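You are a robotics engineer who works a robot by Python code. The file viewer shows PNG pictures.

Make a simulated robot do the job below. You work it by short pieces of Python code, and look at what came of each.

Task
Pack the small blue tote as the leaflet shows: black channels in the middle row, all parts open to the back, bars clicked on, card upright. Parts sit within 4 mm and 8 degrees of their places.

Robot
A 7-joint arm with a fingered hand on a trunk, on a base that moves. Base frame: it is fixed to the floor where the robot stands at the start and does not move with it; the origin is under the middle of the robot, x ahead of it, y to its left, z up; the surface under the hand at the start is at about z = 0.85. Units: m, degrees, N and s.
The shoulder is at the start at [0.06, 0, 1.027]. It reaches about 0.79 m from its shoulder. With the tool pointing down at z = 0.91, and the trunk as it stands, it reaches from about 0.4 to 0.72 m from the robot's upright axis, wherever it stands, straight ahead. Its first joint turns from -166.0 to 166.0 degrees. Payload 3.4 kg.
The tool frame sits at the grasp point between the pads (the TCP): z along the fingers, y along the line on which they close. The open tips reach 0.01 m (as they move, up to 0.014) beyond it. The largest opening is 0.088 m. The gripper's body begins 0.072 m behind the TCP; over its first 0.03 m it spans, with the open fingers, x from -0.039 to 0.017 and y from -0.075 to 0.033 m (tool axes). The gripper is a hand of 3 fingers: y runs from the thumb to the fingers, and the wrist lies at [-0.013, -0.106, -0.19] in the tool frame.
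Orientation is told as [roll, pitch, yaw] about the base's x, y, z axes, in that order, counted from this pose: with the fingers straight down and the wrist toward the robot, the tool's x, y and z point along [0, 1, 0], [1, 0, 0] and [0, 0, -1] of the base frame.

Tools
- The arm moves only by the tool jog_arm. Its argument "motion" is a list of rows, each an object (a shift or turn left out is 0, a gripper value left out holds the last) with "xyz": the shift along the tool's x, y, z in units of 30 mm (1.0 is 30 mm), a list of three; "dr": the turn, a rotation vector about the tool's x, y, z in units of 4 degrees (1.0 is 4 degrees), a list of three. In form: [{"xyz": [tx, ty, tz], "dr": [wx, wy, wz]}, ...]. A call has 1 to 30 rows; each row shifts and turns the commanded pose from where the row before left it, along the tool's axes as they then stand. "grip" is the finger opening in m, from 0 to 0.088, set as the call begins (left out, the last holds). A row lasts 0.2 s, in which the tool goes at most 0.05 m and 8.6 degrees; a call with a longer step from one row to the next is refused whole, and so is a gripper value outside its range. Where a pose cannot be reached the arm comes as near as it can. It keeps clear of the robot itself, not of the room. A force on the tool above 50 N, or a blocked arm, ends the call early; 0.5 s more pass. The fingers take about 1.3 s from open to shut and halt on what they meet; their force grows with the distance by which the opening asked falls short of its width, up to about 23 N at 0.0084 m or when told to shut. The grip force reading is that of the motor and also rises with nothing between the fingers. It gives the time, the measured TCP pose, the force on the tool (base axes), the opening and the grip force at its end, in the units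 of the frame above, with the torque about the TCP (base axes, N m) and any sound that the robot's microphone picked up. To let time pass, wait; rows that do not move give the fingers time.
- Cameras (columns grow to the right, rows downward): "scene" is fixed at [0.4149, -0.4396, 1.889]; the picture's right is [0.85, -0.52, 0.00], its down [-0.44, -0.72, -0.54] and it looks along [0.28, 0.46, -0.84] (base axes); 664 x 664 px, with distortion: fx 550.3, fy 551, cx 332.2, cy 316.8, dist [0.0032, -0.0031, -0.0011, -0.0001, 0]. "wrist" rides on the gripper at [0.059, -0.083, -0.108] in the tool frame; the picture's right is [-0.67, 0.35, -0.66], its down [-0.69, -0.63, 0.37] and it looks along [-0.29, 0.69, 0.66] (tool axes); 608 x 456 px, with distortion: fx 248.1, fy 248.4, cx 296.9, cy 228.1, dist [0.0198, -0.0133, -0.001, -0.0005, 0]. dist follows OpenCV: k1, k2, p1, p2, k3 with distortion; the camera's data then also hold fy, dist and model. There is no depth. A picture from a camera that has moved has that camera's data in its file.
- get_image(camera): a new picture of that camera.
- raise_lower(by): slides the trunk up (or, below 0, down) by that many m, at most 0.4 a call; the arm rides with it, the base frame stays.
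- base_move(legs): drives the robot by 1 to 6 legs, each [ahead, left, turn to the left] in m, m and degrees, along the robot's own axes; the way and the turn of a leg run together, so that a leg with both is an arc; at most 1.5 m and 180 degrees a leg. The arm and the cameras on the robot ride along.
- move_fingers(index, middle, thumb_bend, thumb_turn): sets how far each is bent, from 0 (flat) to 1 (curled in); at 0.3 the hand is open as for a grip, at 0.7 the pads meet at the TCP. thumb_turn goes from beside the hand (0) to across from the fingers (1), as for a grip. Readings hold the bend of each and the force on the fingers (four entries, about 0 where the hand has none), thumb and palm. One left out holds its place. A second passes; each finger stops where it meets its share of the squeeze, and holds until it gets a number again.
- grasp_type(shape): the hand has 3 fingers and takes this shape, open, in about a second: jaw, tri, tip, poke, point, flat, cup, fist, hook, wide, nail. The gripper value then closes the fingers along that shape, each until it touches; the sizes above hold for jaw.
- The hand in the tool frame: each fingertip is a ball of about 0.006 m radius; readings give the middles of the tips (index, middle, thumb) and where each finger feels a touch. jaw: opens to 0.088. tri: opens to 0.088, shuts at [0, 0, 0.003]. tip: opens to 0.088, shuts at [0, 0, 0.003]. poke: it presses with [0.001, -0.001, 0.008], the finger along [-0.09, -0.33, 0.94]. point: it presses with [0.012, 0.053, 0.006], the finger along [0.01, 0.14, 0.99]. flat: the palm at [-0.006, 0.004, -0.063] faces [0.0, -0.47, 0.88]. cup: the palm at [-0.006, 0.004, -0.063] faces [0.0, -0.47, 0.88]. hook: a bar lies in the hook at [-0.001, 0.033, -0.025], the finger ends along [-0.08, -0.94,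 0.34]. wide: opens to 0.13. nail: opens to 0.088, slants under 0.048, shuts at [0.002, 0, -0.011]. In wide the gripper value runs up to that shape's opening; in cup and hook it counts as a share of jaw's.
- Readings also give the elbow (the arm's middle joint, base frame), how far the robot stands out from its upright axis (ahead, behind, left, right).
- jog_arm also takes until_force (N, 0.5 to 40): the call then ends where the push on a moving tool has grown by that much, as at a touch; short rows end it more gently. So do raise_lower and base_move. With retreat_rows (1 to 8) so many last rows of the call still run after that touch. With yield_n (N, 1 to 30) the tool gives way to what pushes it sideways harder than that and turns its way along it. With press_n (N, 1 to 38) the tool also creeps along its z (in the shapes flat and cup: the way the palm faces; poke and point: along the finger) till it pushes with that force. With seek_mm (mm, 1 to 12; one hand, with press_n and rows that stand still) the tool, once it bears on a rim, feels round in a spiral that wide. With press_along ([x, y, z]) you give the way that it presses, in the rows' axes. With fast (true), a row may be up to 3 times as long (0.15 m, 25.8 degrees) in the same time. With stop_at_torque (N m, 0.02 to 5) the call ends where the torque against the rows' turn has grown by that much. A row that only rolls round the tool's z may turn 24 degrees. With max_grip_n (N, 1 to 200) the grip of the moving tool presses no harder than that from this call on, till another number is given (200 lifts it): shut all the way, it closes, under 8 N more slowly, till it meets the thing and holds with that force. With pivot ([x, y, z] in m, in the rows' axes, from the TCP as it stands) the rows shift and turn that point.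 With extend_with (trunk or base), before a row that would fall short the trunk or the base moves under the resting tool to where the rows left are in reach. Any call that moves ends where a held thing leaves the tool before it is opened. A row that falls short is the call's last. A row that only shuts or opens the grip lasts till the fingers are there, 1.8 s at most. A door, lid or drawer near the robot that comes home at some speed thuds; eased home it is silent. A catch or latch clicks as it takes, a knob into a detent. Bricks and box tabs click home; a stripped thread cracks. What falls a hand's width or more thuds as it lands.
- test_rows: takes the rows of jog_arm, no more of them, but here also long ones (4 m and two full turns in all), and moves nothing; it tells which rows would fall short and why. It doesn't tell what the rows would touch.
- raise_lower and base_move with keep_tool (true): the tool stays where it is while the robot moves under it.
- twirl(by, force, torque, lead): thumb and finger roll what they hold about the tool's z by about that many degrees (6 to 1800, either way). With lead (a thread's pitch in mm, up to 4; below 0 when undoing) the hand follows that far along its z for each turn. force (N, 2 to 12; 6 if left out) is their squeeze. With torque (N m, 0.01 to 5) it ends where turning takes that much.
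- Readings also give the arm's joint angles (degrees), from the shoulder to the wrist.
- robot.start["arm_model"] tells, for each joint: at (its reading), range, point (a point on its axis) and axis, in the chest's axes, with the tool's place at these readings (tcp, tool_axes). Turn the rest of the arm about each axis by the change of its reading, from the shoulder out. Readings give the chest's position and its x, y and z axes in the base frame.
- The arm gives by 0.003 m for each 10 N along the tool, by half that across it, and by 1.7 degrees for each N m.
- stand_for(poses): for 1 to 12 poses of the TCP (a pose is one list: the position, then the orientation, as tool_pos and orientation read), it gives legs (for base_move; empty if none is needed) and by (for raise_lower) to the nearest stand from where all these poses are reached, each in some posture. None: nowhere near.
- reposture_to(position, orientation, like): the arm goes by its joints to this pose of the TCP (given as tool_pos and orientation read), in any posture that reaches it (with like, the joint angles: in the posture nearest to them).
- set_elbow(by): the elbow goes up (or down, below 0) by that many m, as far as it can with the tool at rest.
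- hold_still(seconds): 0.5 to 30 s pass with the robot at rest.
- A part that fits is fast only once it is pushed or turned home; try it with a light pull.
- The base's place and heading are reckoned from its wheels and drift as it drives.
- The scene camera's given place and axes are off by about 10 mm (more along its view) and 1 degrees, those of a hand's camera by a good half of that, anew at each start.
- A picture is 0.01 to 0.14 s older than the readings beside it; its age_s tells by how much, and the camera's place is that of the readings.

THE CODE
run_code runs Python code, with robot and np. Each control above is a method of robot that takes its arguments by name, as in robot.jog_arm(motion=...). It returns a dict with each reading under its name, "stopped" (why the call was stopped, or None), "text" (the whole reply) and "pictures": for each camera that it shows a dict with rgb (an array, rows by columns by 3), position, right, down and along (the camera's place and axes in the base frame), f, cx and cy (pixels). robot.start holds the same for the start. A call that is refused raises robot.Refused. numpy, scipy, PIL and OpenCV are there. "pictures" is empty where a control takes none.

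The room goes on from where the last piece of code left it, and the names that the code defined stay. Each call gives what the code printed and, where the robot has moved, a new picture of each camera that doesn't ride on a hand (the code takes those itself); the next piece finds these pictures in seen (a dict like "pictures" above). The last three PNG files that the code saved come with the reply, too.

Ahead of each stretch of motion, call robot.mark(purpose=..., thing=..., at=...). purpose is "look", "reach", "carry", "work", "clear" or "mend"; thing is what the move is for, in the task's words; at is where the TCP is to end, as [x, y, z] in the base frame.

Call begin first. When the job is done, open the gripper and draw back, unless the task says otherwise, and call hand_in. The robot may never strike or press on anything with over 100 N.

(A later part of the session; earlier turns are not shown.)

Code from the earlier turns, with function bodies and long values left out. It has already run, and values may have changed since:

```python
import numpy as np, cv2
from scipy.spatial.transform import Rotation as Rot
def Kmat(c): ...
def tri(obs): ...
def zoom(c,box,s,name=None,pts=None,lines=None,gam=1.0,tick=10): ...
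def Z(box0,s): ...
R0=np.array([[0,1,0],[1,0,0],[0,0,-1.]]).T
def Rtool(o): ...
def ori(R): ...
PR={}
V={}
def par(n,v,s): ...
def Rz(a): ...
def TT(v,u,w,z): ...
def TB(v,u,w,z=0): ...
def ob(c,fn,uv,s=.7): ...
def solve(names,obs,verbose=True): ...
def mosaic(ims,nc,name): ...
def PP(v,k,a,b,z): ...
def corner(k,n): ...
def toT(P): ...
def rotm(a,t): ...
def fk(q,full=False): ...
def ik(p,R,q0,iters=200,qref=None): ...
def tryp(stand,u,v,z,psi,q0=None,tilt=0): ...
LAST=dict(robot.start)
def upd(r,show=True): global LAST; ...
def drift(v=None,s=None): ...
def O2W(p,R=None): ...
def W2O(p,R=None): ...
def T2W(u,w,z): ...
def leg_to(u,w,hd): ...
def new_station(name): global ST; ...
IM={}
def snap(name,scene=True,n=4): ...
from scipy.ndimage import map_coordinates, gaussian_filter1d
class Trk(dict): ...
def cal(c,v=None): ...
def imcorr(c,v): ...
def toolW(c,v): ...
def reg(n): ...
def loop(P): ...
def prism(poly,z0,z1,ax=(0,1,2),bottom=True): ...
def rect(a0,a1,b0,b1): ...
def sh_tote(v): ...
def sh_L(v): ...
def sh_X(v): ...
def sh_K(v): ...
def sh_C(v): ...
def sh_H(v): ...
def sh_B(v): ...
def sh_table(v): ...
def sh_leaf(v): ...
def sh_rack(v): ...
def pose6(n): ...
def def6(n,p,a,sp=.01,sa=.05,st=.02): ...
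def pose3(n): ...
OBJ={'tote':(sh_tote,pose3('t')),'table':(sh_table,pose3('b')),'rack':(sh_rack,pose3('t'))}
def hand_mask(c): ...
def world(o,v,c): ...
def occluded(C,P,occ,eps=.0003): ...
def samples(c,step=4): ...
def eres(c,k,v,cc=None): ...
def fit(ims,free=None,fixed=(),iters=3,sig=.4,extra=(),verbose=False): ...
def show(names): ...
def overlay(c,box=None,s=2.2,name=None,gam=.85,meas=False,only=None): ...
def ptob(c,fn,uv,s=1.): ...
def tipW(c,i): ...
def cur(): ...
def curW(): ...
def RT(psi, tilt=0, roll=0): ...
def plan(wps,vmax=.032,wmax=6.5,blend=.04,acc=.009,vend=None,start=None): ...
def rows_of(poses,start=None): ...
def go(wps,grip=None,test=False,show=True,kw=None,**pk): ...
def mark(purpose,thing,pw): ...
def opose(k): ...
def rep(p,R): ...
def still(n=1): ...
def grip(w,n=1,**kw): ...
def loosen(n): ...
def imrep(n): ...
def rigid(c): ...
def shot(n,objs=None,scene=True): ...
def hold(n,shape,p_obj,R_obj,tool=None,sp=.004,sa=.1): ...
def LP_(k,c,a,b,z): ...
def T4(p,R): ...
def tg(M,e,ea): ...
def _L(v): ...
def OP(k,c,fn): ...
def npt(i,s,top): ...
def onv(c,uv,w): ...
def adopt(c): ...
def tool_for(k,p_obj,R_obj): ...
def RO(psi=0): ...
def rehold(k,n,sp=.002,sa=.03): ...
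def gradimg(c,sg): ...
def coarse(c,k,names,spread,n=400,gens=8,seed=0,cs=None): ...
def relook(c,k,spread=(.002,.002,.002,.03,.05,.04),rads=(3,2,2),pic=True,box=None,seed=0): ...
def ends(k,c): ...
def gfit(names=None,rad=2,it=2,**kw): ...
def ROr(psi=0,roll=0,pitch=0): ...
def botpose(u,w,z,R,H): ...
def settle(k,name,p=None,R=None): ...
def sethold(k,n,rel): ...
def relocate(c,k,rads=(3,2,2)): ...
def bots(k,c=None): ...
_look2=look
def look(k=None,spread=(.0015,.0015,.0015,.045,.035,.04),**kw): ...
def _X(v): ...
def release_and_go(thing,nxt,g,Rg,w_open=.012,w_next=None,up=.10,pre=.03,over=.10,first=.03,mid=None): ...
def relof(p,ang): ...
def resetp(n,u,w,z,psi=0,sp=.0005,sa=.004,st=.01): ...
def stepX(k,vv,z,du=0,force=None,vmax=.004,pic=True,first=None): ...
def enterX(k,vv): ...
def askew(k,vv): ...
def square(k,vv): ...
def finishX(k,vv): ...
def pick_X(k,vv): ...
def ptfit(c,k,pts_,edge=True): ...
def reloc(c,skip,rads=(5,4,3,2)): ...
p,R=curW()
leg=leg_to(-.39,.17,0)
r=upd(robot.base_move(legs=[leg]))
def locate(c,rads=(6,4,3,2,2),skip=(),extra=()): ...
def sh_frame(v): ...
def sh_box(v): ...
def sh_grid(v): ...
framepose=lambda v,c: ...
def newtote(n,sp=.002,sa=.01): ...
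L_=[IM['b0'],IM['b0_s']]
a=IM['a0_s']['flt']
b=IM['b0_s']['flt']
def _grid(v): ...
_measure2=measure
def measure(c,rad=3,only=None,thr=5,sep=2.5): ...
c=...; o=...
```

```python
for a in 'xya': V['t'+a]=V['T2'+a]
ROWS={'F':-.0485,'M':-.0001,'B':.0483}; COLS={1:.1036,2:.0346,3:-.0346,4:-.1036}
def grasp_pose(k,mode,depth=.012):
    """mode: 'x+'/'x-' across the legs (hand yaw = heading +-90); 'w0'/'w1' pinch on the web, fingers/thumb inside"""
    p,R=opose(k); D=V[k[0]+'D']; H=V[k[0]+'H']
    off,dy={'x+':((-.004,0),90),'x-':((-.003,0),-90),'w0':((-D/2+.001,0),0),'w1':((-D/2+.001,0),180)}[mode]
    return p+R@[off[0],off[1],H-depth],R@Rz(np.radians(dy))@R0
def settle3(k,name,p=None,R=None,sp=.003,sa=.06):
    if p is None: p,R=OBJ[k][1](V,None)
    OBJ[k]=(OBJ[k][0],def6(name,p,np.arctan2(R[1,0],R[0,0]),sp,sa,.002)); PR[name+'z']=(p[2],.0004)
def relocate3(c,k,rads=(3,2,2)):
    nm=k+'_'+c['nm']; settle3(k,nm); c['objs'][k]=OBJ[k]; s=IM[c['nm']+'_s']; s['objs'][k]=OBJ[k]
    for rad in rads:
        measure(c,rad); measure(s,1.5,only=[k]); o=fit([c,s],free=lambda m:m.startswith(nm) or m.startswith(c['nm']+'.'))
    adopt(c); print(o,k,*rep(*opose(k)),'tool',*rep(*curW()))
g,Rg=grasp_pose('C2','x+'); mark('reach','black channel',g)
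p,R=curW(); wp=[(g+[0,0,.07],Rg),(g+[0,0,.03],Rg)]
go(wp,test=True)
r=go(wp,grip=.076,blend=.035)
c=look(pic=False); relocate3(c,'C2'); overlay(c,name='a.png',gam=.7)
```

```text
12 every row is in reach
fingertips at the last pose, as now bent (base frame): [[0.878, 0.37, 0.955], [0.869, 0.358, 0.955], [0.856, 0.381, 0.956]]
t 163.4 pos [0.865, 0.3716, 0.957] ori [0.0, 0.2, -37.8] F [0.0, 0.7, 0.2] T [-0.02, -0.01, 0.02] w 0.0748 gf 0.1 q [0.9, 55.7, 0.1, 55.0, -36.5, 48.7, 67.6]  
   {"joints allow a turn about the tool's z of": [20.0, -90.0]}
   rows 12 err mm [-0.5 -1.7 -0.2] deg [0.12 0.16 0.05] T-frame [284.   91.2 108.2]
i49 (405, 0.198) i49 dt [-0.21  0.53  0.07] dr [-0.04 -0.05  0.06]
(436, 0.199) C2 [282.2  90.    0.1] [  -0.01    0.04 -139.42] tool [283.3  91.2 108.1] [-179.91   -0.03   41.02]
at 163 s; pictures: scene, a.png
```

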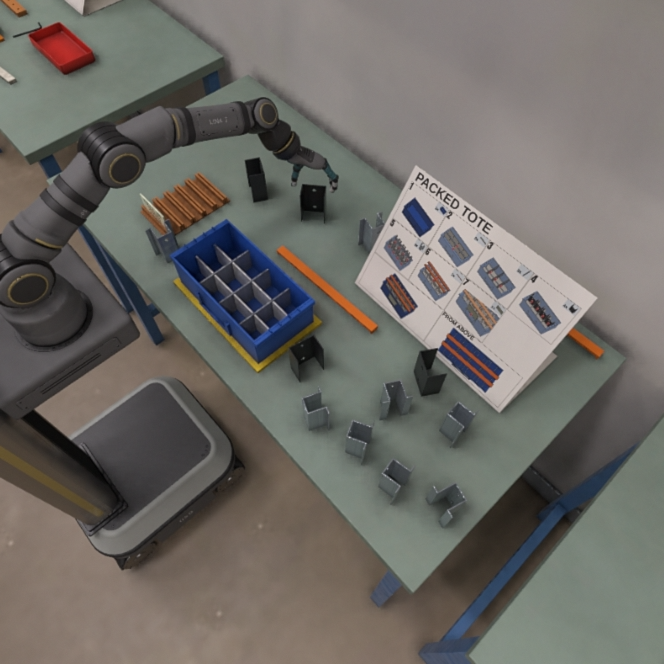

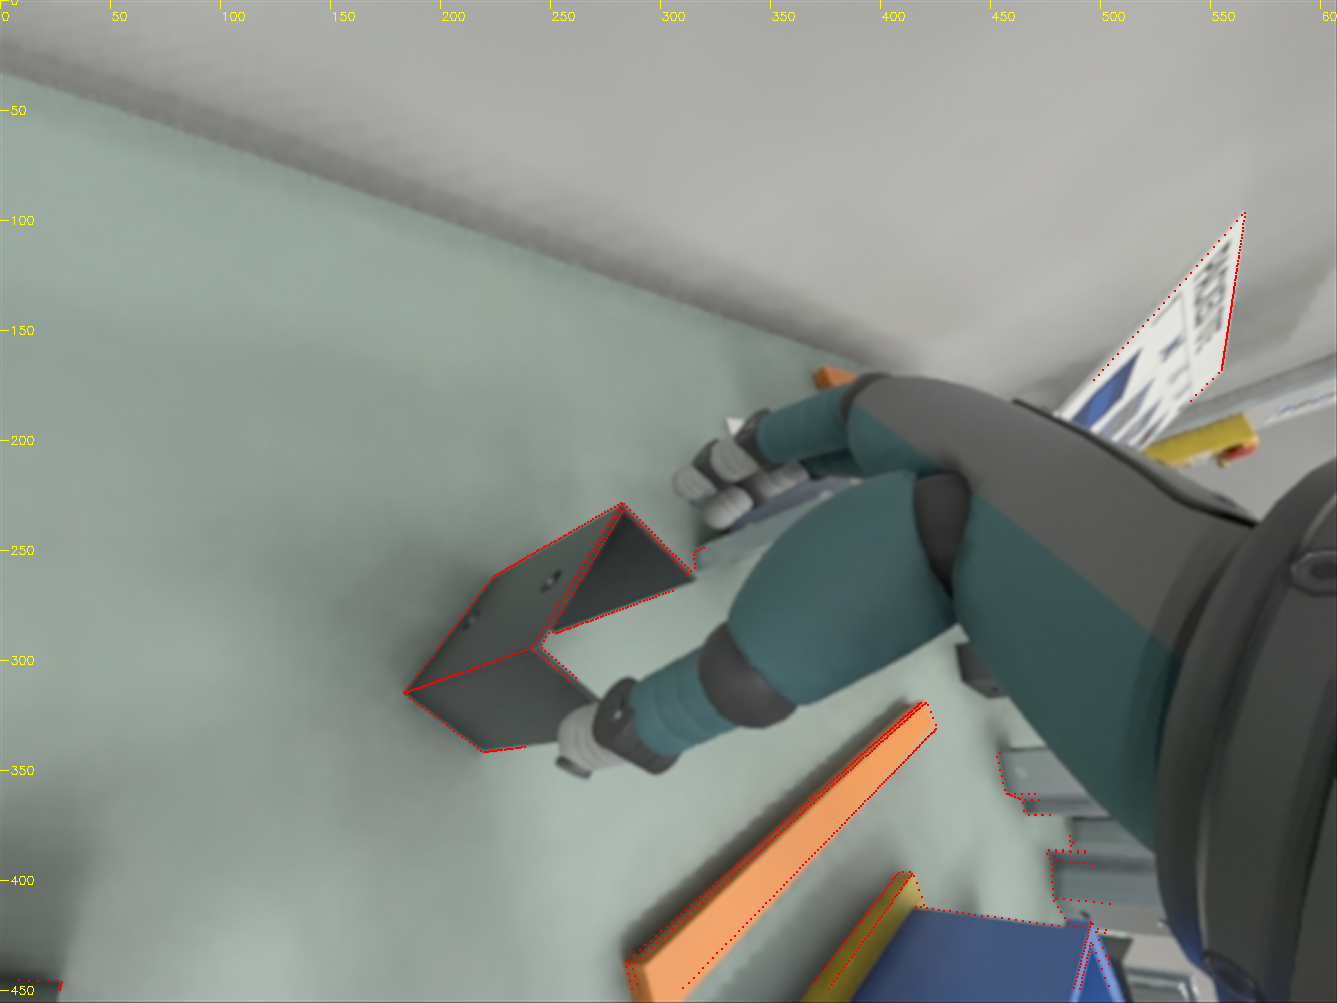

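```python
def take(k,mode,force=14,depth=.012):
    g,Rg=grasp_pose(k,mode,depth)
    go([(g,Rg)],vmax=.012,acc=.005)
    r=grip(0,max_grip_n=force)
    OBJ[k]=hold('h'+k,OBJ[k][0],*opose(k)); return r
def cell(name,z,du=0,dv=0): return T2W(ROWS[name[0]]+du,COLS[int(name[1])]+dv,z),RO()
r=take('C2','x+')
p,R=curW(); pa,Ra=tool_for('C2',*cell('M2',.078))
up=p+RO()@[-.02,0,.125]; over=pa+[0,0,.05]
wp=[(p+[0,0,.03],R),(up,Rz(np.radians(15))@R),(over,Ra),(pa,Ra)]
go(wp,test=True,blend=.04,acc=.007)
```

```text
t 164.8 pos [0.8678, 0.3749, 0.9283] ori [0.1, 0.2, -38.3] F [0.3, -0.4, 0.2] T [0.01, 0.04, -0.01] w 0.0748 gf 0.2 q [-0.2, 59.9, -1.0, 53.2, -36.9, 47.2, 70.1]  
   {"joints allow a turn about the tool's z of": [20.0, -90.0]}
   rows 5 err mm [1.9 1.7 1. ] deg [ 0.17  0.11 -0.11] T-frame [287.4  93.9  79.5]
t 166.2 pos [0.8683, 0.3747, 0.928] ori [0.1, 0.2, -38.3] F [-0.1, -0.3, -0.2] T [-0.01, -0.04, -0.02] w 0.0528 gf 13.6 q [-0.2, 59.8, -1.0, 53.5, -37.0, 47.0, 70.2]  
   {'mean force': [-0.09, -0.07, -0.15], 'touch': [[0.0048, 0.0287, 0.003], [-0.0095, 0.0297, 0.0034], [0.0, -0.029, 0.0023]], "joints allow a turn about the tool's z of": [20.0, -90.0]}
   tips [[0.0051, 0.0323, 0.0033], [-0.0088, 0.0328, 0.0026], [-0.0002, -0.0335, 0.0017]] [7.6, 3.7, 0.1, 0.0, 11.6, 0.1]
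30 every row is in reach
fingertips at the last pose, as now bent (base frame): [[0.579, 0.291, 1.002], [0.592, 0.295, 1.002], [0.596, 0.228, 1.003]]
at 166 s; pictures: scene
```

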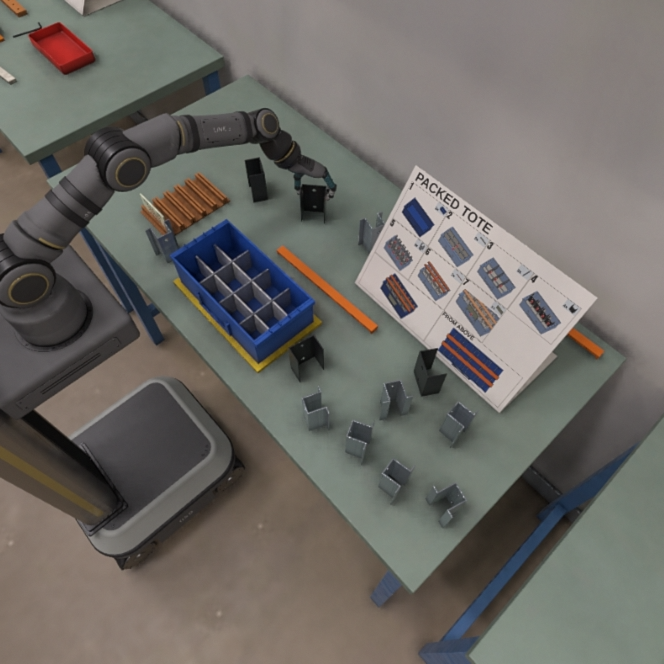

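```python
mark('carry','black channel',pa-[0,0,.073])
r=go(wp,blend=.04,acc=.007)
def partrep(k,c,name):
    p,R=OBJ[k][1](V,c); t=toT(p)[0]; e=Rot.from_matrix(RO().T@R).as_euler('xyz',degrees=True)
    d=np.array([t[0]-ROWS[name[0]],t[1]-COLS[int(name[1])],t[2]])*1000
    print('  ',k,'in',name,'offset mm',d.round(1),'angles',e.round(1)); return d,e
def lookP(k,name,**kw):
    kw.setdefault('search',False); kw.setdefault('rads',(4,3,2,2)); kw.setdefault('sp',.003); kw.setdefault('sa',.06)
    c=_look2(k,pic=False,**kw)
    nres=len(c['M'].get(k,[[]])[0]); good=np.mean(np.abs(eres(c,k,V))<.6)*nres/max(len(samples(c).get(k,[[]])[0]),1) if nres else 0
    print('   good %.2f'%good,LAST['finger forces'])
    mosaic([overlay(c,(130,150,410,430),3,gam=.6),overlay(IM[c['nm']+'_s'],(170,200,330,360),5.25,gam=.6)],2,'a.png')
    c['good']=good; c['d'],c['e']=partrep(k,c,name); return c
c=lookP('C2','M2')
```

```text
t 173.1 pos [0.5887, 0.2599, 1.005] ori [-0.1, 0.4, 101.0] F [0.2, 0.1, -2.5] T [0.0, -0.02, 0.01] w 0.0523 gf 14.1 q [88.4, 46.8, 72.4, 99.6, -9.8, 76.5, -104.6]  
   {'touch': [[0.0044, 0.0288, 0.0029], [-0.0087, 0.0296, 0.0031], [0.0003, -0.0297, 0.0035]], "joints allow a turn about the tool's z of": [100.0, -100.0]}
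   rows 30 err mm [-2.  -0.5 -0.9] deg [-0.18 -0.2  -0.12] T-frame [ -8.8  35.4 156.2]
i50 (774, 0.249) i50 dt [ 0.32 -1.89 -0.18] dr [0.03 0.1  0.06]
   C2 [-1.1 33.2 78. ] [-0.02 -0.35 -0.61] in hand [-7.6  1.1 78.8] sd [0.4 0.4 0.9]
   good 0.63 [8.8, 4.9, 0.0, 0.0, 13.5, 0.0]
   C2 in M2 offset mm [-1.  -1.4 78. ] angles [-0.  -0.4 -0.6]
at 173 s; pictures: scene, a.png
```

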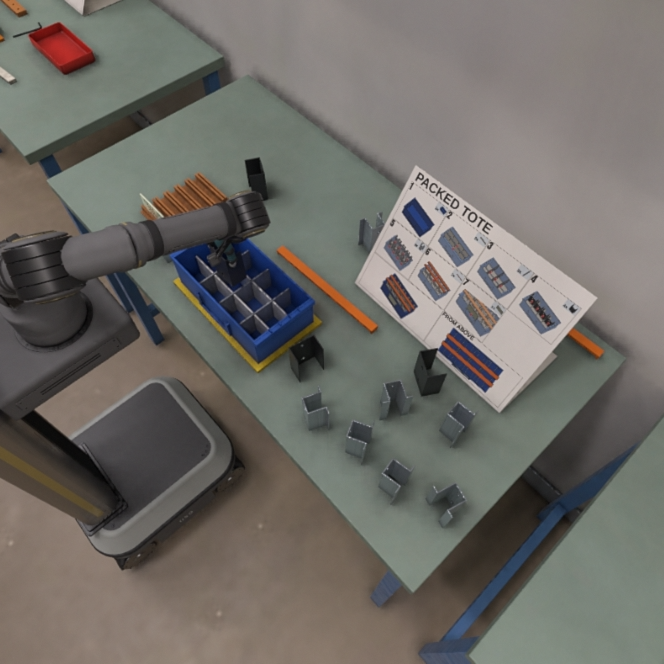

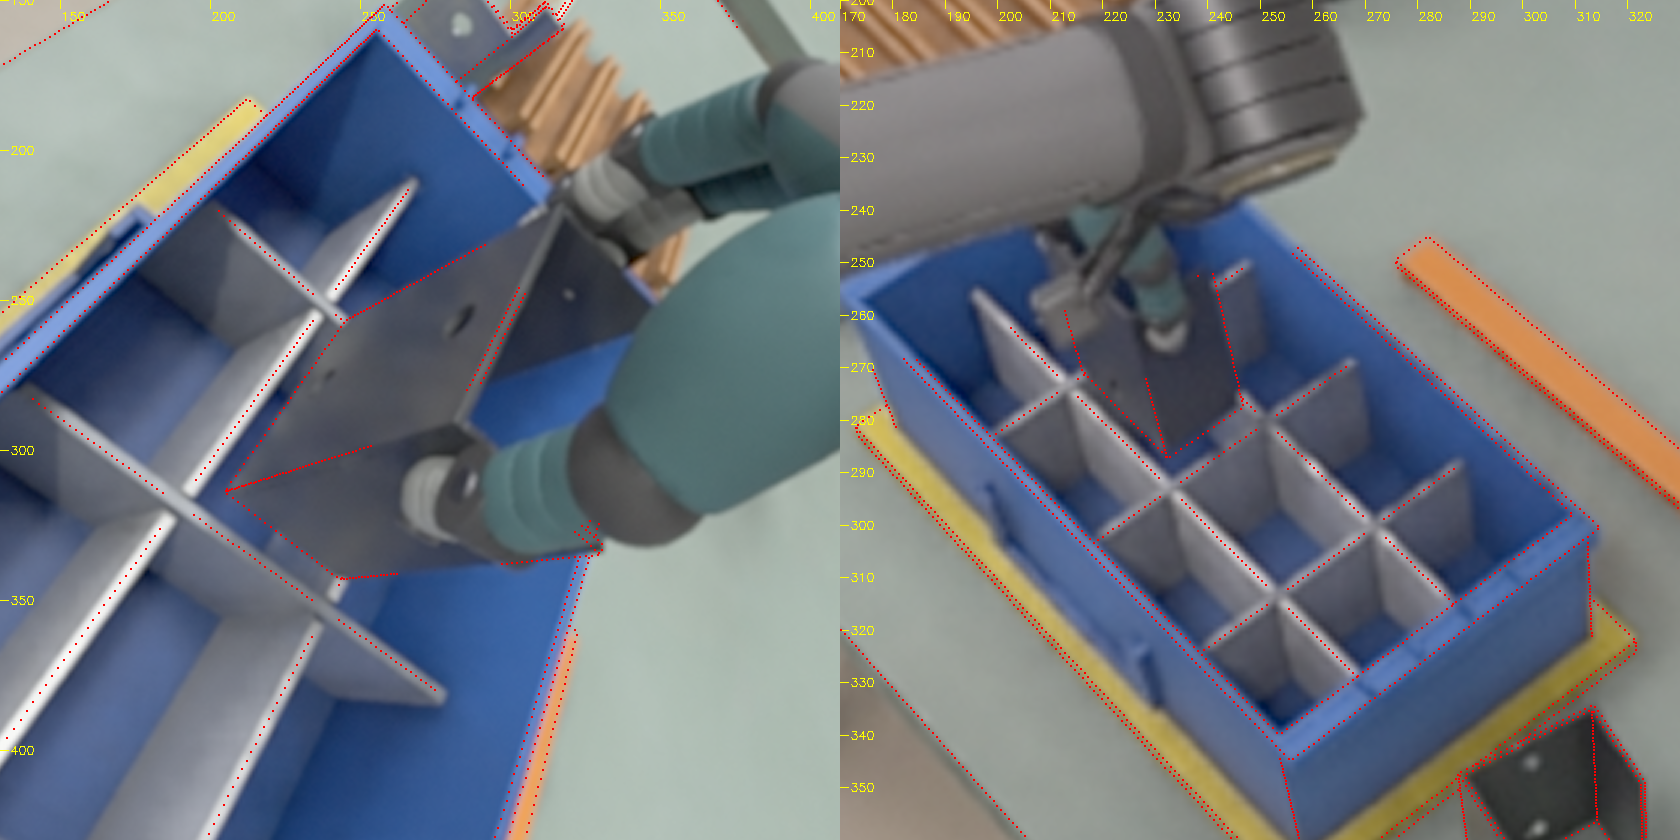

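```python
import inspect
print(rep(*curW()))
```

```text
(array([ -8.8,  32.7, 156.7]), array([-179.6 ,    0.06,  179.91]))
at 173 s; pictures: none, as the robot has not moved
```

```python
r=go([tool_for('C2',*cell('M2',0.030))],vmax=.0045,kw=dict(until_force=3))
c=lookP('C2','M2')
```

```text
t 175.8 pos [0.5903, 0.2615, 0.9585] ori [-0.2, 0.4, 101.6] F [-0.3, 0.3, -1.3] T [0.0, 0.03, -0.01] w 0.0523 gf 13.9 q [84.9, 51.4, 67.2, 101.1, -13.3, 71.0, -106.2]  
   {'touch': [[0.005, 0.0298, 0.0023], [-0.0089, 0.029, 0.0027], [0.0003, -0.0286, 0.0028]], "joints allow a turn about the tool's z of": [100.0, -110.0]}
   rows 11 err mm [-0.1  2.7  0.9] deg [ 0.08 -0.48 -0.14] T-frame [ -6.9  36.7 109.7]
i51 (788, 0.332) i51 dt [ 0.27 -1.76 -0.81] dr [0.04 0.06 0.07]
   C2 [ 1.  34.3 28.7] [-0.72  0.62  0.42] in hand [-6.6  0.3 80.5] sd [0.9 1.2 1.6]
   good 0.64 [9.0, 4.8, 0.0, 0.0, 13.5, 0.0]
   C2 in M2 offset mm [ 1.1 -0.3 28.7] angles [-0.7  0.6  0.4]
at 176 s; pictures: scene, a.png
```

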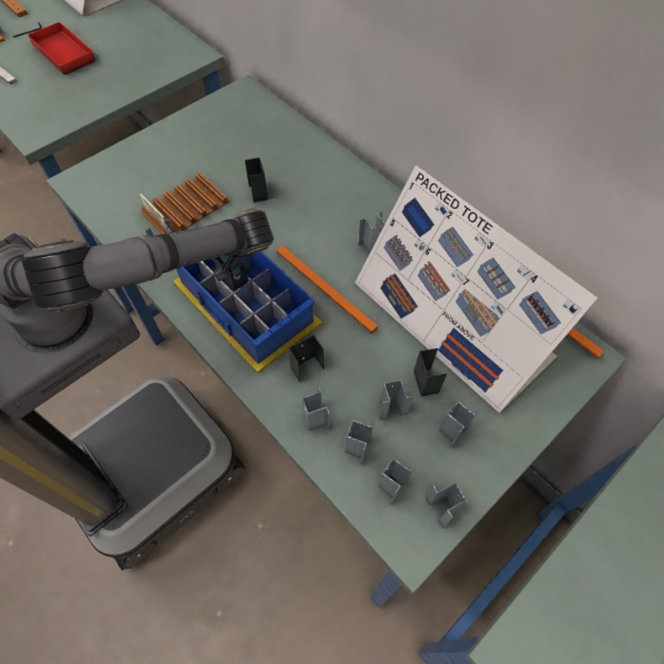

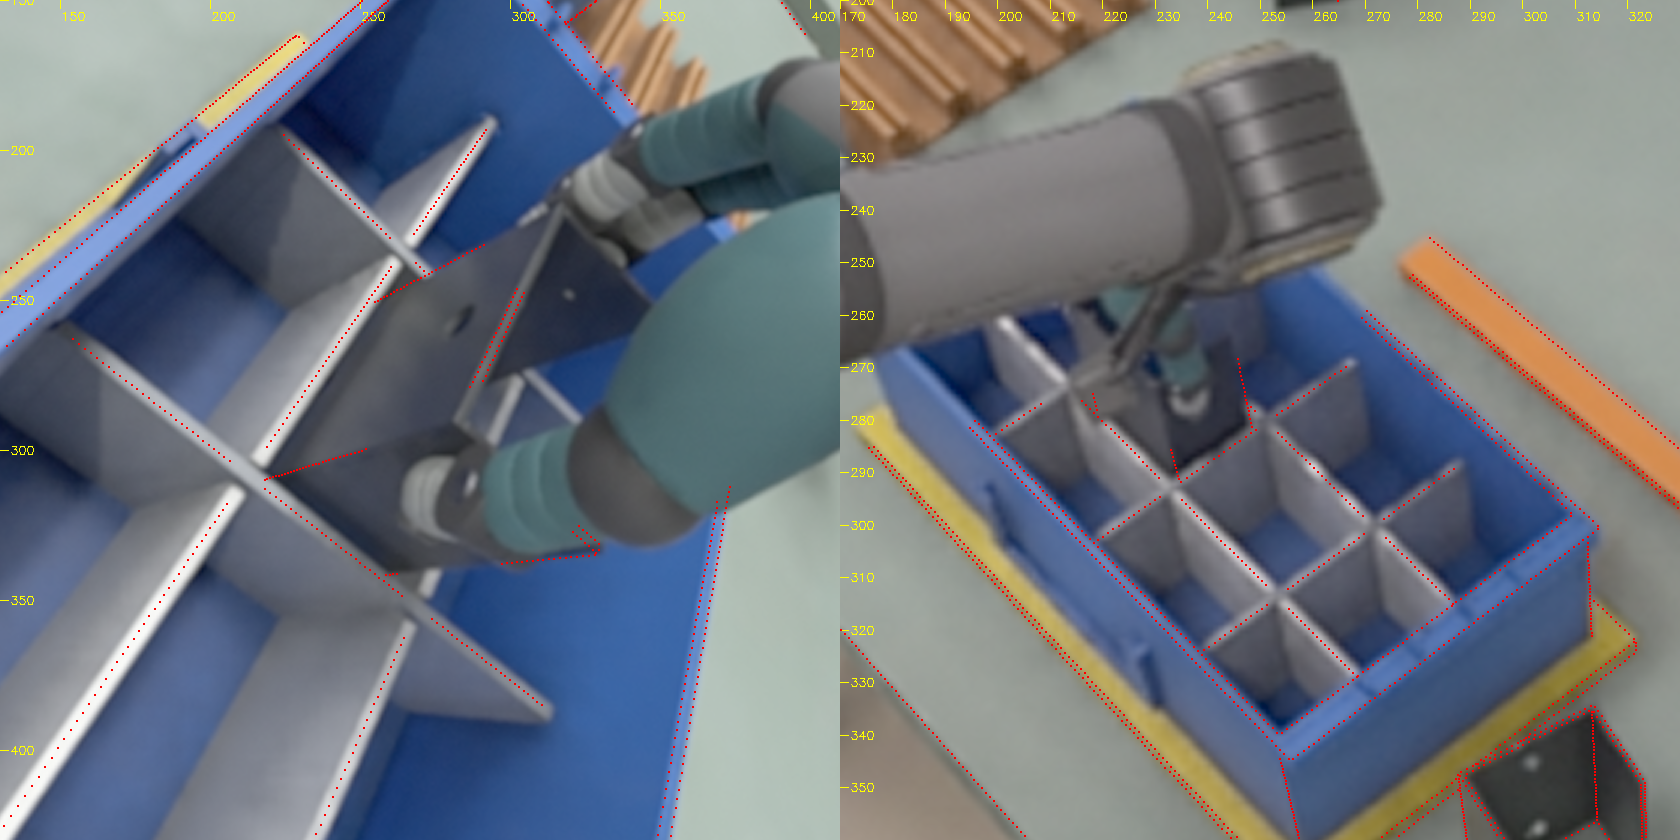

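```python
r=go([tool_for('C2',*cell('M2',0.003))],vmax=.004,kw=dict(until_force=3))
c=lookP('C2','M2')
```

```text
t 178.0 pos [0.5888, 0.2623, 0.9324] ori [-0.3, -0.2, 101.8] F [1.0, -0.7, 0.0] T [-0.05, 0.02, -0.04] w 0.0523 gf 13.8 q [84.1, 54.0, 64.7, 102.1, -14.8, 68.2, -107.4] STOP stopped in row 7: the force on the tool changed by as much as was asked; the commanded pose now lies on the row's line, as far along as the tool got
   {'touch': [[0.0045, 0.0291, 0.0033], [-0.009, 0.0291, 0.0022], [0.0, -0.0293, 0.0033]], "joints allow a turn about the tool's z of": [110.0, -110.0], 'stopped in row 7': "the force on the tool changed by as much as was asked; the commanded pose now lies on the row's line, as far along as the tool got"}
   rows 7 err mm [-1.3  3.9  0.2] deg [-0.26  0.37  0.6 ] T-frame [-8.2 37.8 83.6]
i52 (855, 0.295) i52 dt [-0.44 -2.02 -0.12] dr [ 0.13  0.07 -0.05]
   C2 [-3.  36.1  3.8] [-0.15  1.24 -0.07] in hand [-5.4  0.1 79.8] sd [1.4 2.2 2. ]
   good 0.61 [8.9, 4.8, 0.1, 0.0, 13.5, 0.0]
   C2 in M2 offset mm [-2.9  1.5  3.8] angles [-0.2  1.2 -0.1]
at 178 s; pictures: scene, a.png
```

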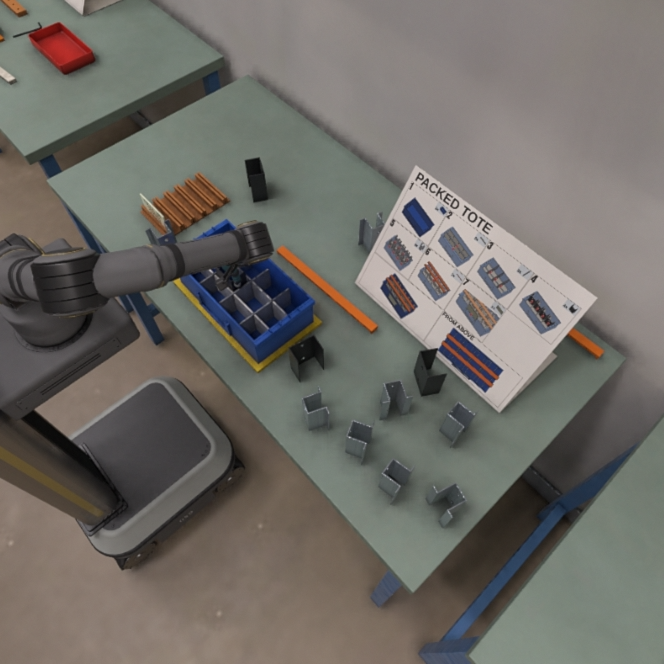

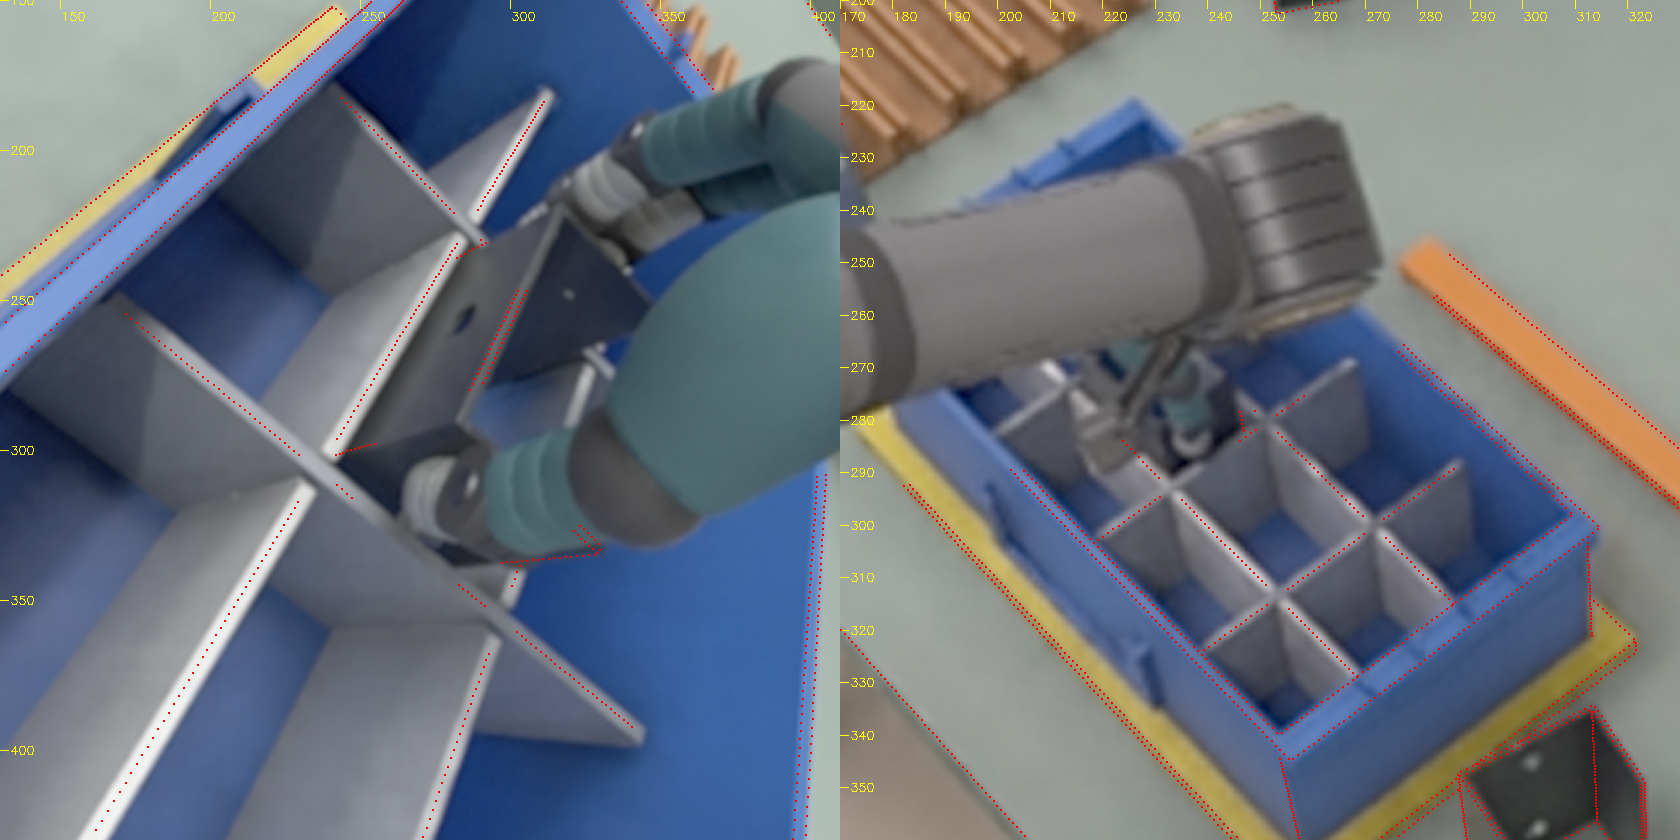

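```python
pc,Rc=cell('M2',0.005,-.001,.001)
g,Rg=grasp_pose('C1','w1')
print(rep(g,Rg))
p,R=curW()
go([(p+[0,0,.10],R),(g+[0,0,.10],Rg),(g+[0,0,.03],Rg)],test=True,blend=.05)
```

```text
(array([246.1, 236.8,  78.3]), array([180.  ,   0.  ,  63.55]))
27 every row is in reach
fingertips at the last pose, as now bent (base frame): [[0.833, 0.503, 0.955], [0.83, 0.49, 0.955], [0.769, 0.516, 0.955]]
at 178 s; pictures: scene
```

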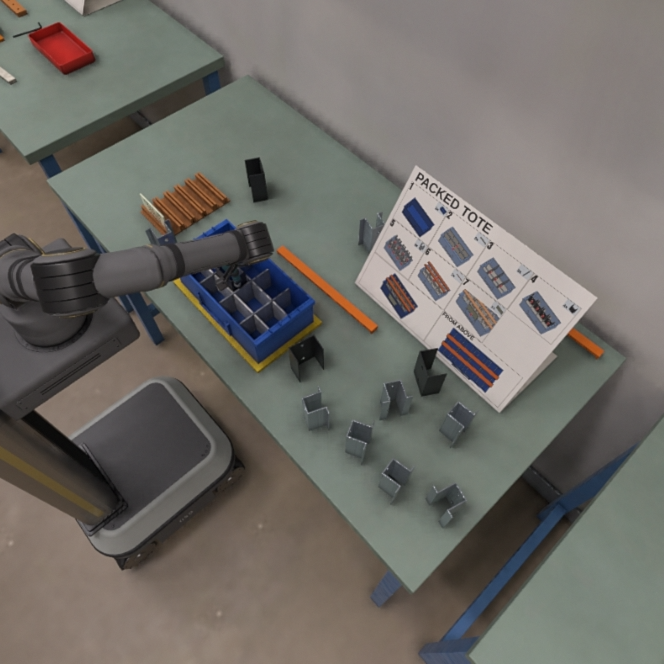

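```python
settle3('C2','C2f',pc,Rc)
p,R=curW()
mark('clear','black channel',p+[0,0,.03])
grip(.066)
go([(p+[0,0,.03],R)],vmax=.012,acc=.006,vend=.012,show=False)
c53=shot('i53')
mark('reach','black channel',g)
go([(p+[0,0,.10],R),(g+[0,0,.10],Rg),(g+[0,0,.03],Rg)],blend=.05,grip=.02)
c=look()
relocate3(c,'C1')
mosaic([overlay(c,(130,150,410,430),3,gam=.6),overlay(c53,(130,150,410,430),3,gam=.6)],2,'a.png')
```

```text
t 179.2 pos [0.5889, 0.2618, 0.9322] ori [-0.2, -0.3, 101.7] F [0.1, 0.2, 0.6] T [-0.01, 0.01, 0.02] w 0.0663 gf 0.2 q [84.1, 54.1, 64.6, 102.0, -14.8, 68.3, -107.5]  
   {'mean force': [-0.26, 0.02, -0.29], "joints allow a turn about the tool's z of": [110.0, -110.0]}
   tips [[0.0053, 0.0387, 0.0029], [-0.0089, 0.0379, 0.0029], [0.0002, -0.0401, 0.0027]] [0.0, 0.0, 0.0, 0.0, 0.1, 0.0]
t 186.8 pos [0.8011, 0.506, 0.9566] ori [0.2, 0.1, -15.6] F [-0.6, -0.5, 0.1] T [0.07, 0.01, -0.05] w 0.0194 gf 0.0 q [-12.7, 43.2, -1.0, 76.7, -38.2, 36.1, 65.4]  
   {"joints allow a turn about the tool's z of": [50.0, -100.0]}
   rows 26 err mm [ 1.7 -1.1 -0.6] deg [ 0.22  0.04 -0.37] T-frame [247.5 235.5 107.8]
i53 (256, 0.302) i53 dt [-0.32  0.24 -0.08] dr [-0.09 -0.02 -0.04]
(294, 0.239) C1 [230.3 244.2   0.2] [  0.02   0.01 152.76] tool [246.7 235.1 108.7] [-179.97   -0.04   63.12]
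at 187 s; pictures: scene, a.png
```

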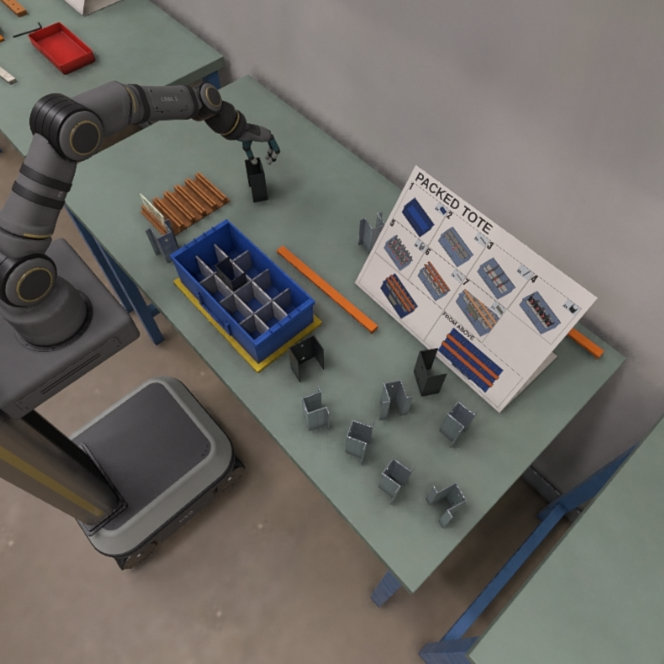

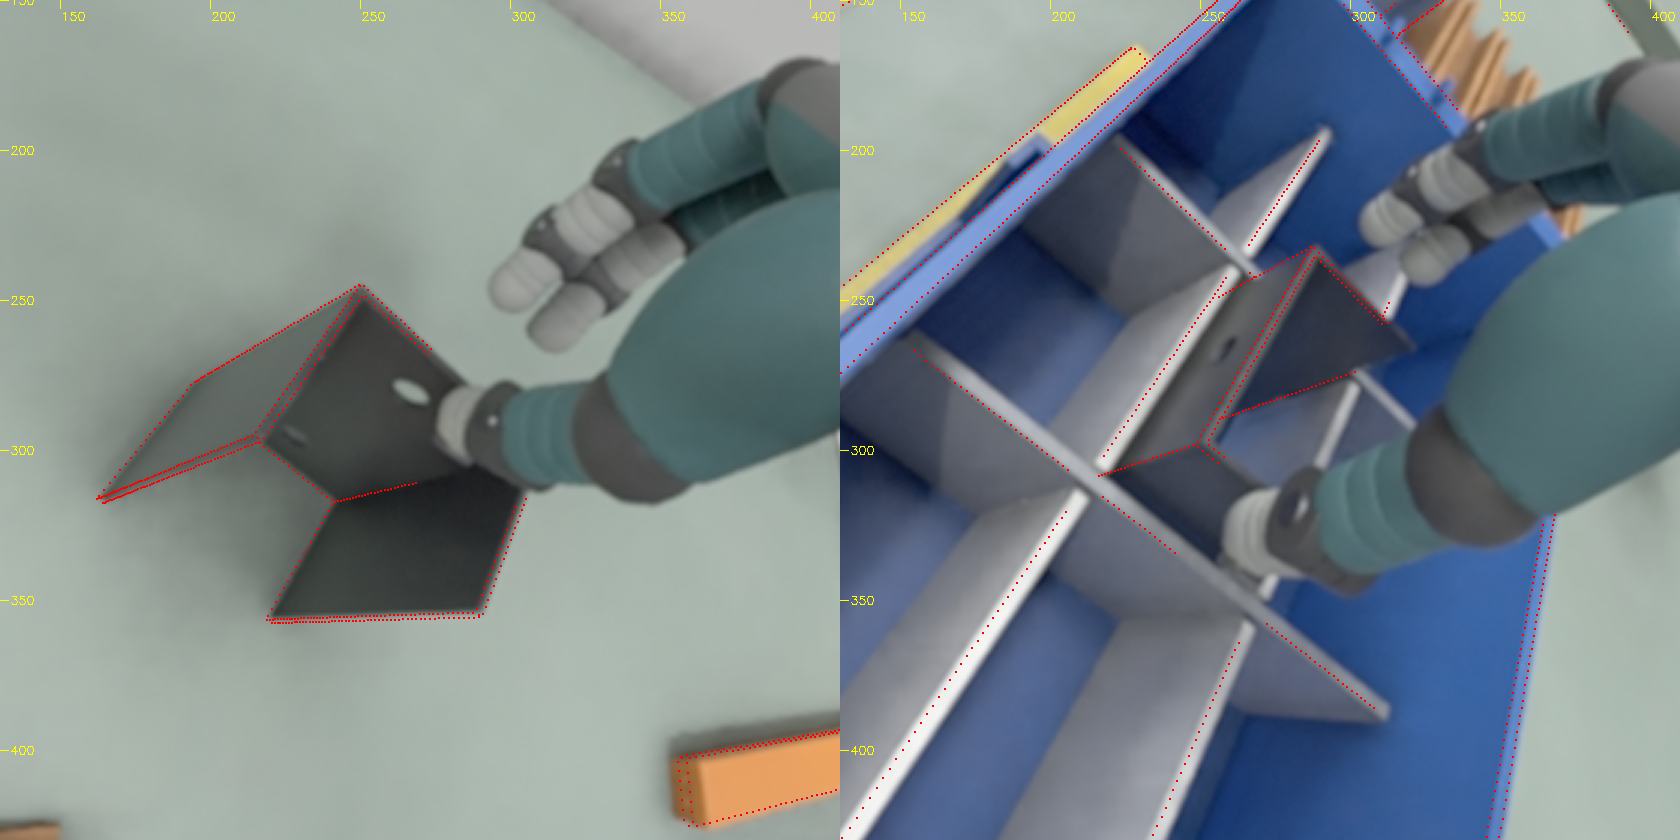

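```python
keep=(list(LAST['tool_pos']),list(LAST['orientation']))
locate(c53,rads=(3,2,2),extra=('C2f',)); print(rep(*opose('C2')))
LAST['tool_pos'],LAST['orientation']=keep
take('C1','w1',force=14,depth=.013)
p,R=curW()
mark('carry','black channel',tool_for('C1',*cell('M4',0.005))[0])
go([(p+[0,0,.05],R)],vmax=.015,acc=.006)
c=look('C1')
mosaic([overlay(c,(130,150,410,430),3,gam=.6),overlay(IM[c['nm']+'_s'],(200,100,320,220),7,gam=.6)],2,'a.png')
```

```text
(818, 0.289) i53 dt [ 0.  -0.  -0.2] dr [0.06 0.05 0.  ]
A2_x=3.14(0.41) A2_y=6.24(0.71) A2_a=-0.13(0.08)
(array([-1.1, 35.4,  5. ]), array([ 0.01,  0.02, -0.2 ]))
t 188.1 pos [0.7988, 0.509, 0.9277] ori [0.1, 0.1, -15.6] F [-0.4, 0.2, -0.5] T [0.01, 0.03, -0.01] w 0.0194 gf 0.1 q [-14.4, 46.4, -3.1, 77.4, -39.7, 32.7, 69.0]  
   {"joints allow a turn about the tool's z of": [50.0, -100.0]}
   rows 5 err mm [-1.6  1.2  1.4] deg [0.15 0.07 0.43] T-frame [245.  237.4  78.9]
t 189.5 pos [0.7987, 0.509, 0.9273] ori [0.0, 0.2, -16.2] F [-0.6, -0.2, 0.4] T [0.01, 0.0, 0.03] w 0.0 gf 13.9 q [-14.7, 46.6, -3.3, 77.2, -39.7, 33.1, 69.5]  
   {'mean force': [0.03, 0.08, 0.2], 'touch': [[0.0053, 0.0031, 0.003], [-0.0091, 0.0024, 0.0033], [0.0006, -0.0002, 0.0033]], "joints allow a turn about the tool's z of": [50.0, -100.0]}
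   tips [[0.0049, 0.006, 0.0031], [-0.0091, 0.0054, 0.0025], [0.0006, -0.0045, 0.003]] [5.9, 4.9, 0.1, 0.1, 10.7, 0.0]
t 191.1 pos [0.8004, 0.508, 0.9766] ori [0.0, 0.2, -16.2] F [0.3, 0.1, -1.6] T [0.02, -0.01, 0.01] w 0.0 gf 14.0 q [-12.9, 41.7, -0.8, 75.5, -36.7, 38.7, 63.8]  
   {'touch': [[0.0074, 0.002, 0.0031], [-0.0088, 0.0018, 0.004], [0.0011, -0.0014, 0.0029]], "joints allow a turn about the tool's z of": [50.0, -100.0]}
   rows 6 err mm [ 1.7 -1.  -0.7] deg [-0.  0. -0.] T-frame [246.3 236.2 127.8]
i54 (291, 0.404) i54 dt [ 0.14  0.07 -0.06] dr [-0.   -0.08  0.02]
   C1 [233.1 244.5  51.1] [ -0.91   0.85 152.74] in hand [  1.4 -15.7  76.2] sd [0.2 0.2 0.3]
   inliers 0.23
score 0.724
i54 (313, 0.182) C1 [234.5 245.6  49.9] [ -2.55   1.5  151.91] in hand [  2.9 -14.8  77.4]
i54 dt [0.1  0.17 0.01] dr [-0.   -0.08  0.03]
   in-hand angles [ -2.54   1.55 179.23] [9.6, 6.1, 0.1, 0.0, 15.8, 0.0]
at 191 s; pictures: scene, a.png
```

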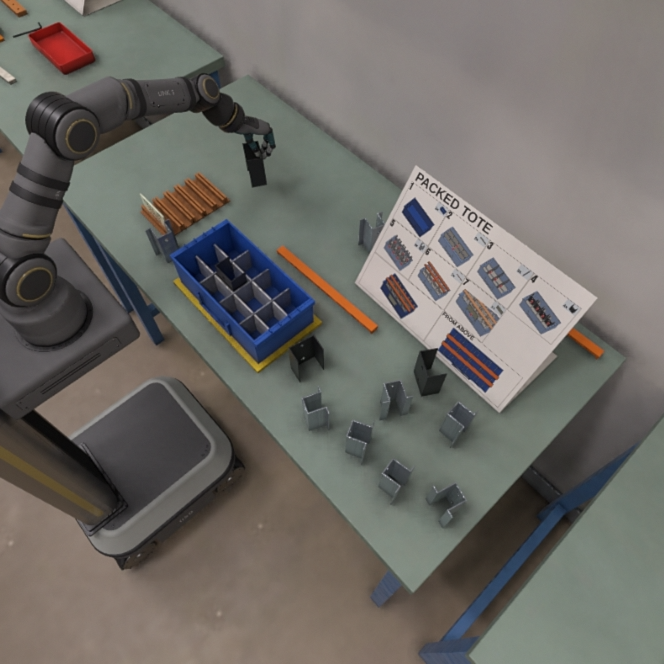

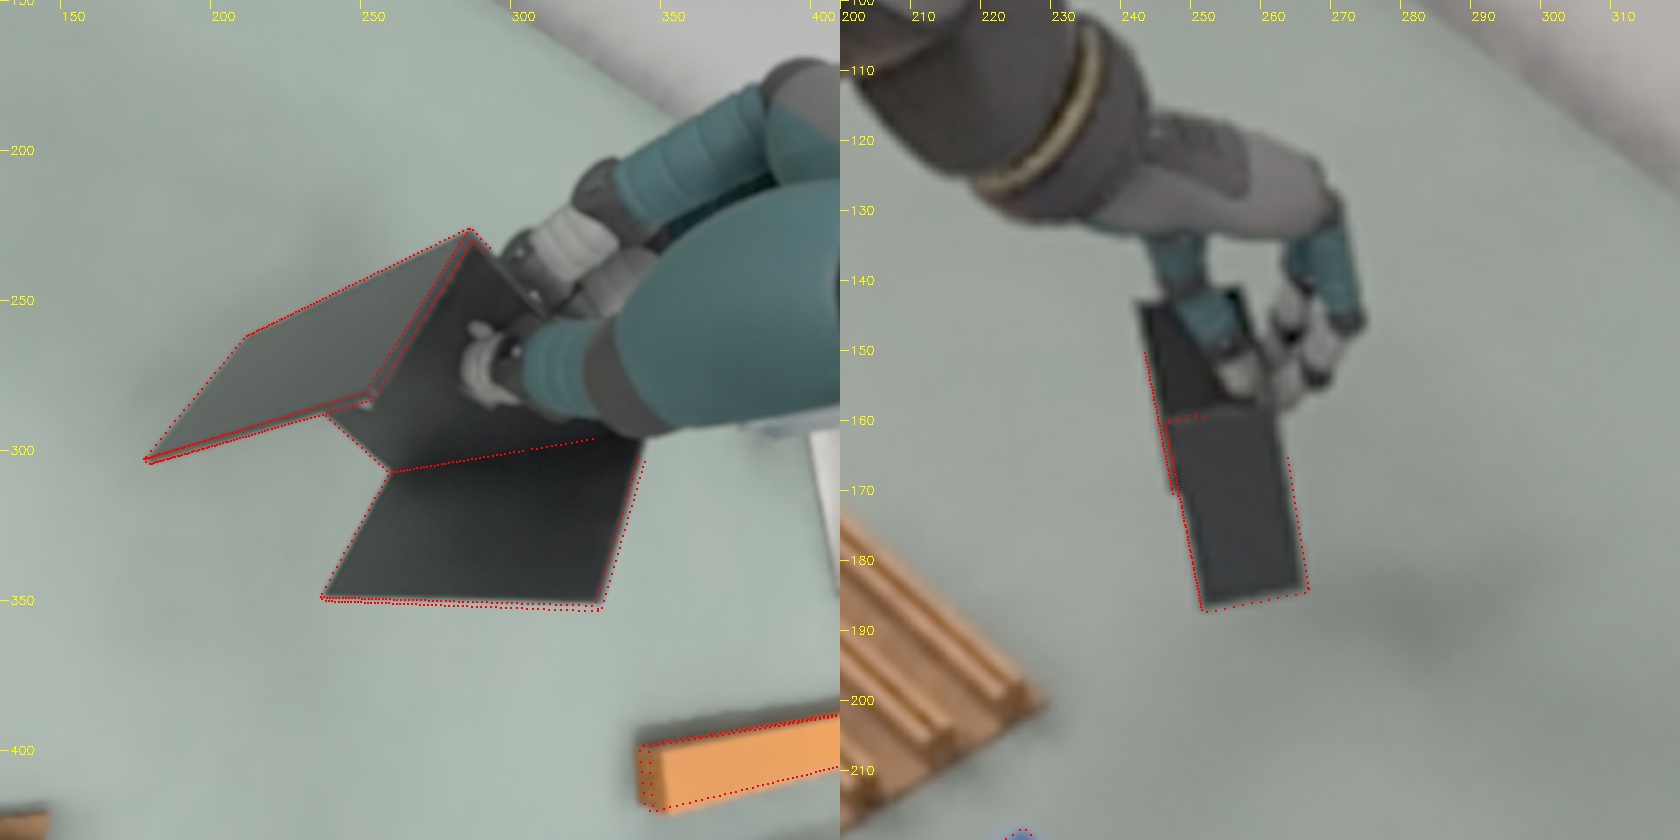

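```python
p,R=curW()
pe,Re=tool_for('C1',*cell('M4',0.125))
print(rep(pe,Re))
pm=(p+pe)/2; pm[2]=pe[2]+.005
wps=[(p+[0,0,.045],R),(pm,RT(-103)),(pe,Re)]
go(wps,test=True,blend=.06,wmax=7.5)
```

```text
(array([ -17. , -104.3,  202. ]), array([-178.42,    2.52,  -89.23]))
25 every row is in reach
fingertips at the last pose, as now bent (base frame): [[0.604, 0.114, 1.047], [0.601, 0.13, 1.047], [0.613, 0.122, 1.047]]
at 191 s; pictures: scene
```

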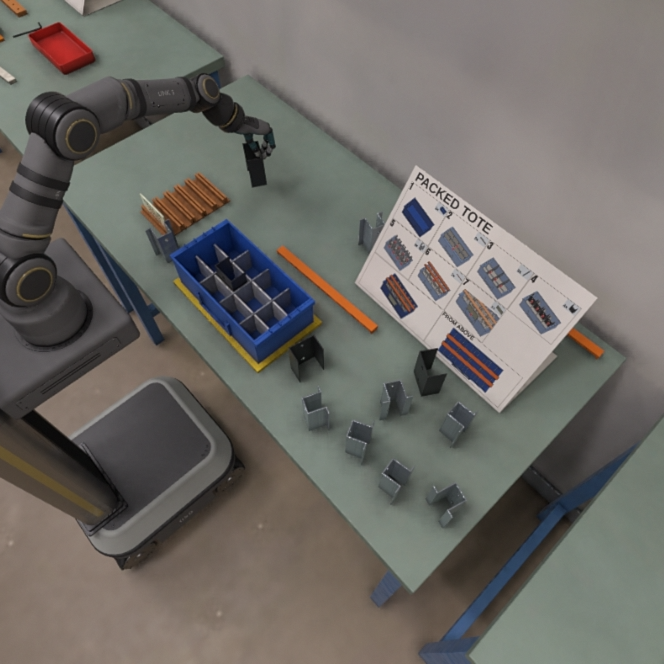

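```python
go(wps,blend=.06,wmax=7.5)
c=lookP('C1','M4',rads=(6,4,3,2,2))
```

```text
t 197.3 pos [0.6116, 0.1211, 1.0498] ori [-2.3, 1.6, -167.8] F [0.0, -0.3, -1.5] T [-0.04, 0.01, -0.01] w 0.0 gf 14.7 q [14.0, 41.3, -30.8, 66.9, -2.7, 103.9, 134.8]  
   {'touch': [[0.0038, 0.0028, 0.0032], [-0.008, 0.0007, 0.0038], [0.0001, -0.0011, 0.0034]], "joints allow a turn about the tool's z of": [20.0, -120.0]}
   rows 25 err mm [ 3.3 -1.8 -1.1] deg [-0.21 -0.07  0.28] T-frame [ -14.1 -106.7  201. ]
i55 (1004, 0.257) i55 dt [-0.2   1.39  0.34] dr [0.05 0.19 0.01]
   C1 [   1.3 -103.3  122.1] [ 0.26 -0.28  1.6 ] in hand [  2.  -13.2  80.1] sd [0.3 0.6 0.6]
   good 0.19 [8.5, 5.2, 0.0, 0.0, 13.9, 0.0]
   C1 in M4 offset mm [  1.4   0.3 122.1] angles [ 0.3 -0.3  1.6]
at 197 s; pictures: scene, a.png
```

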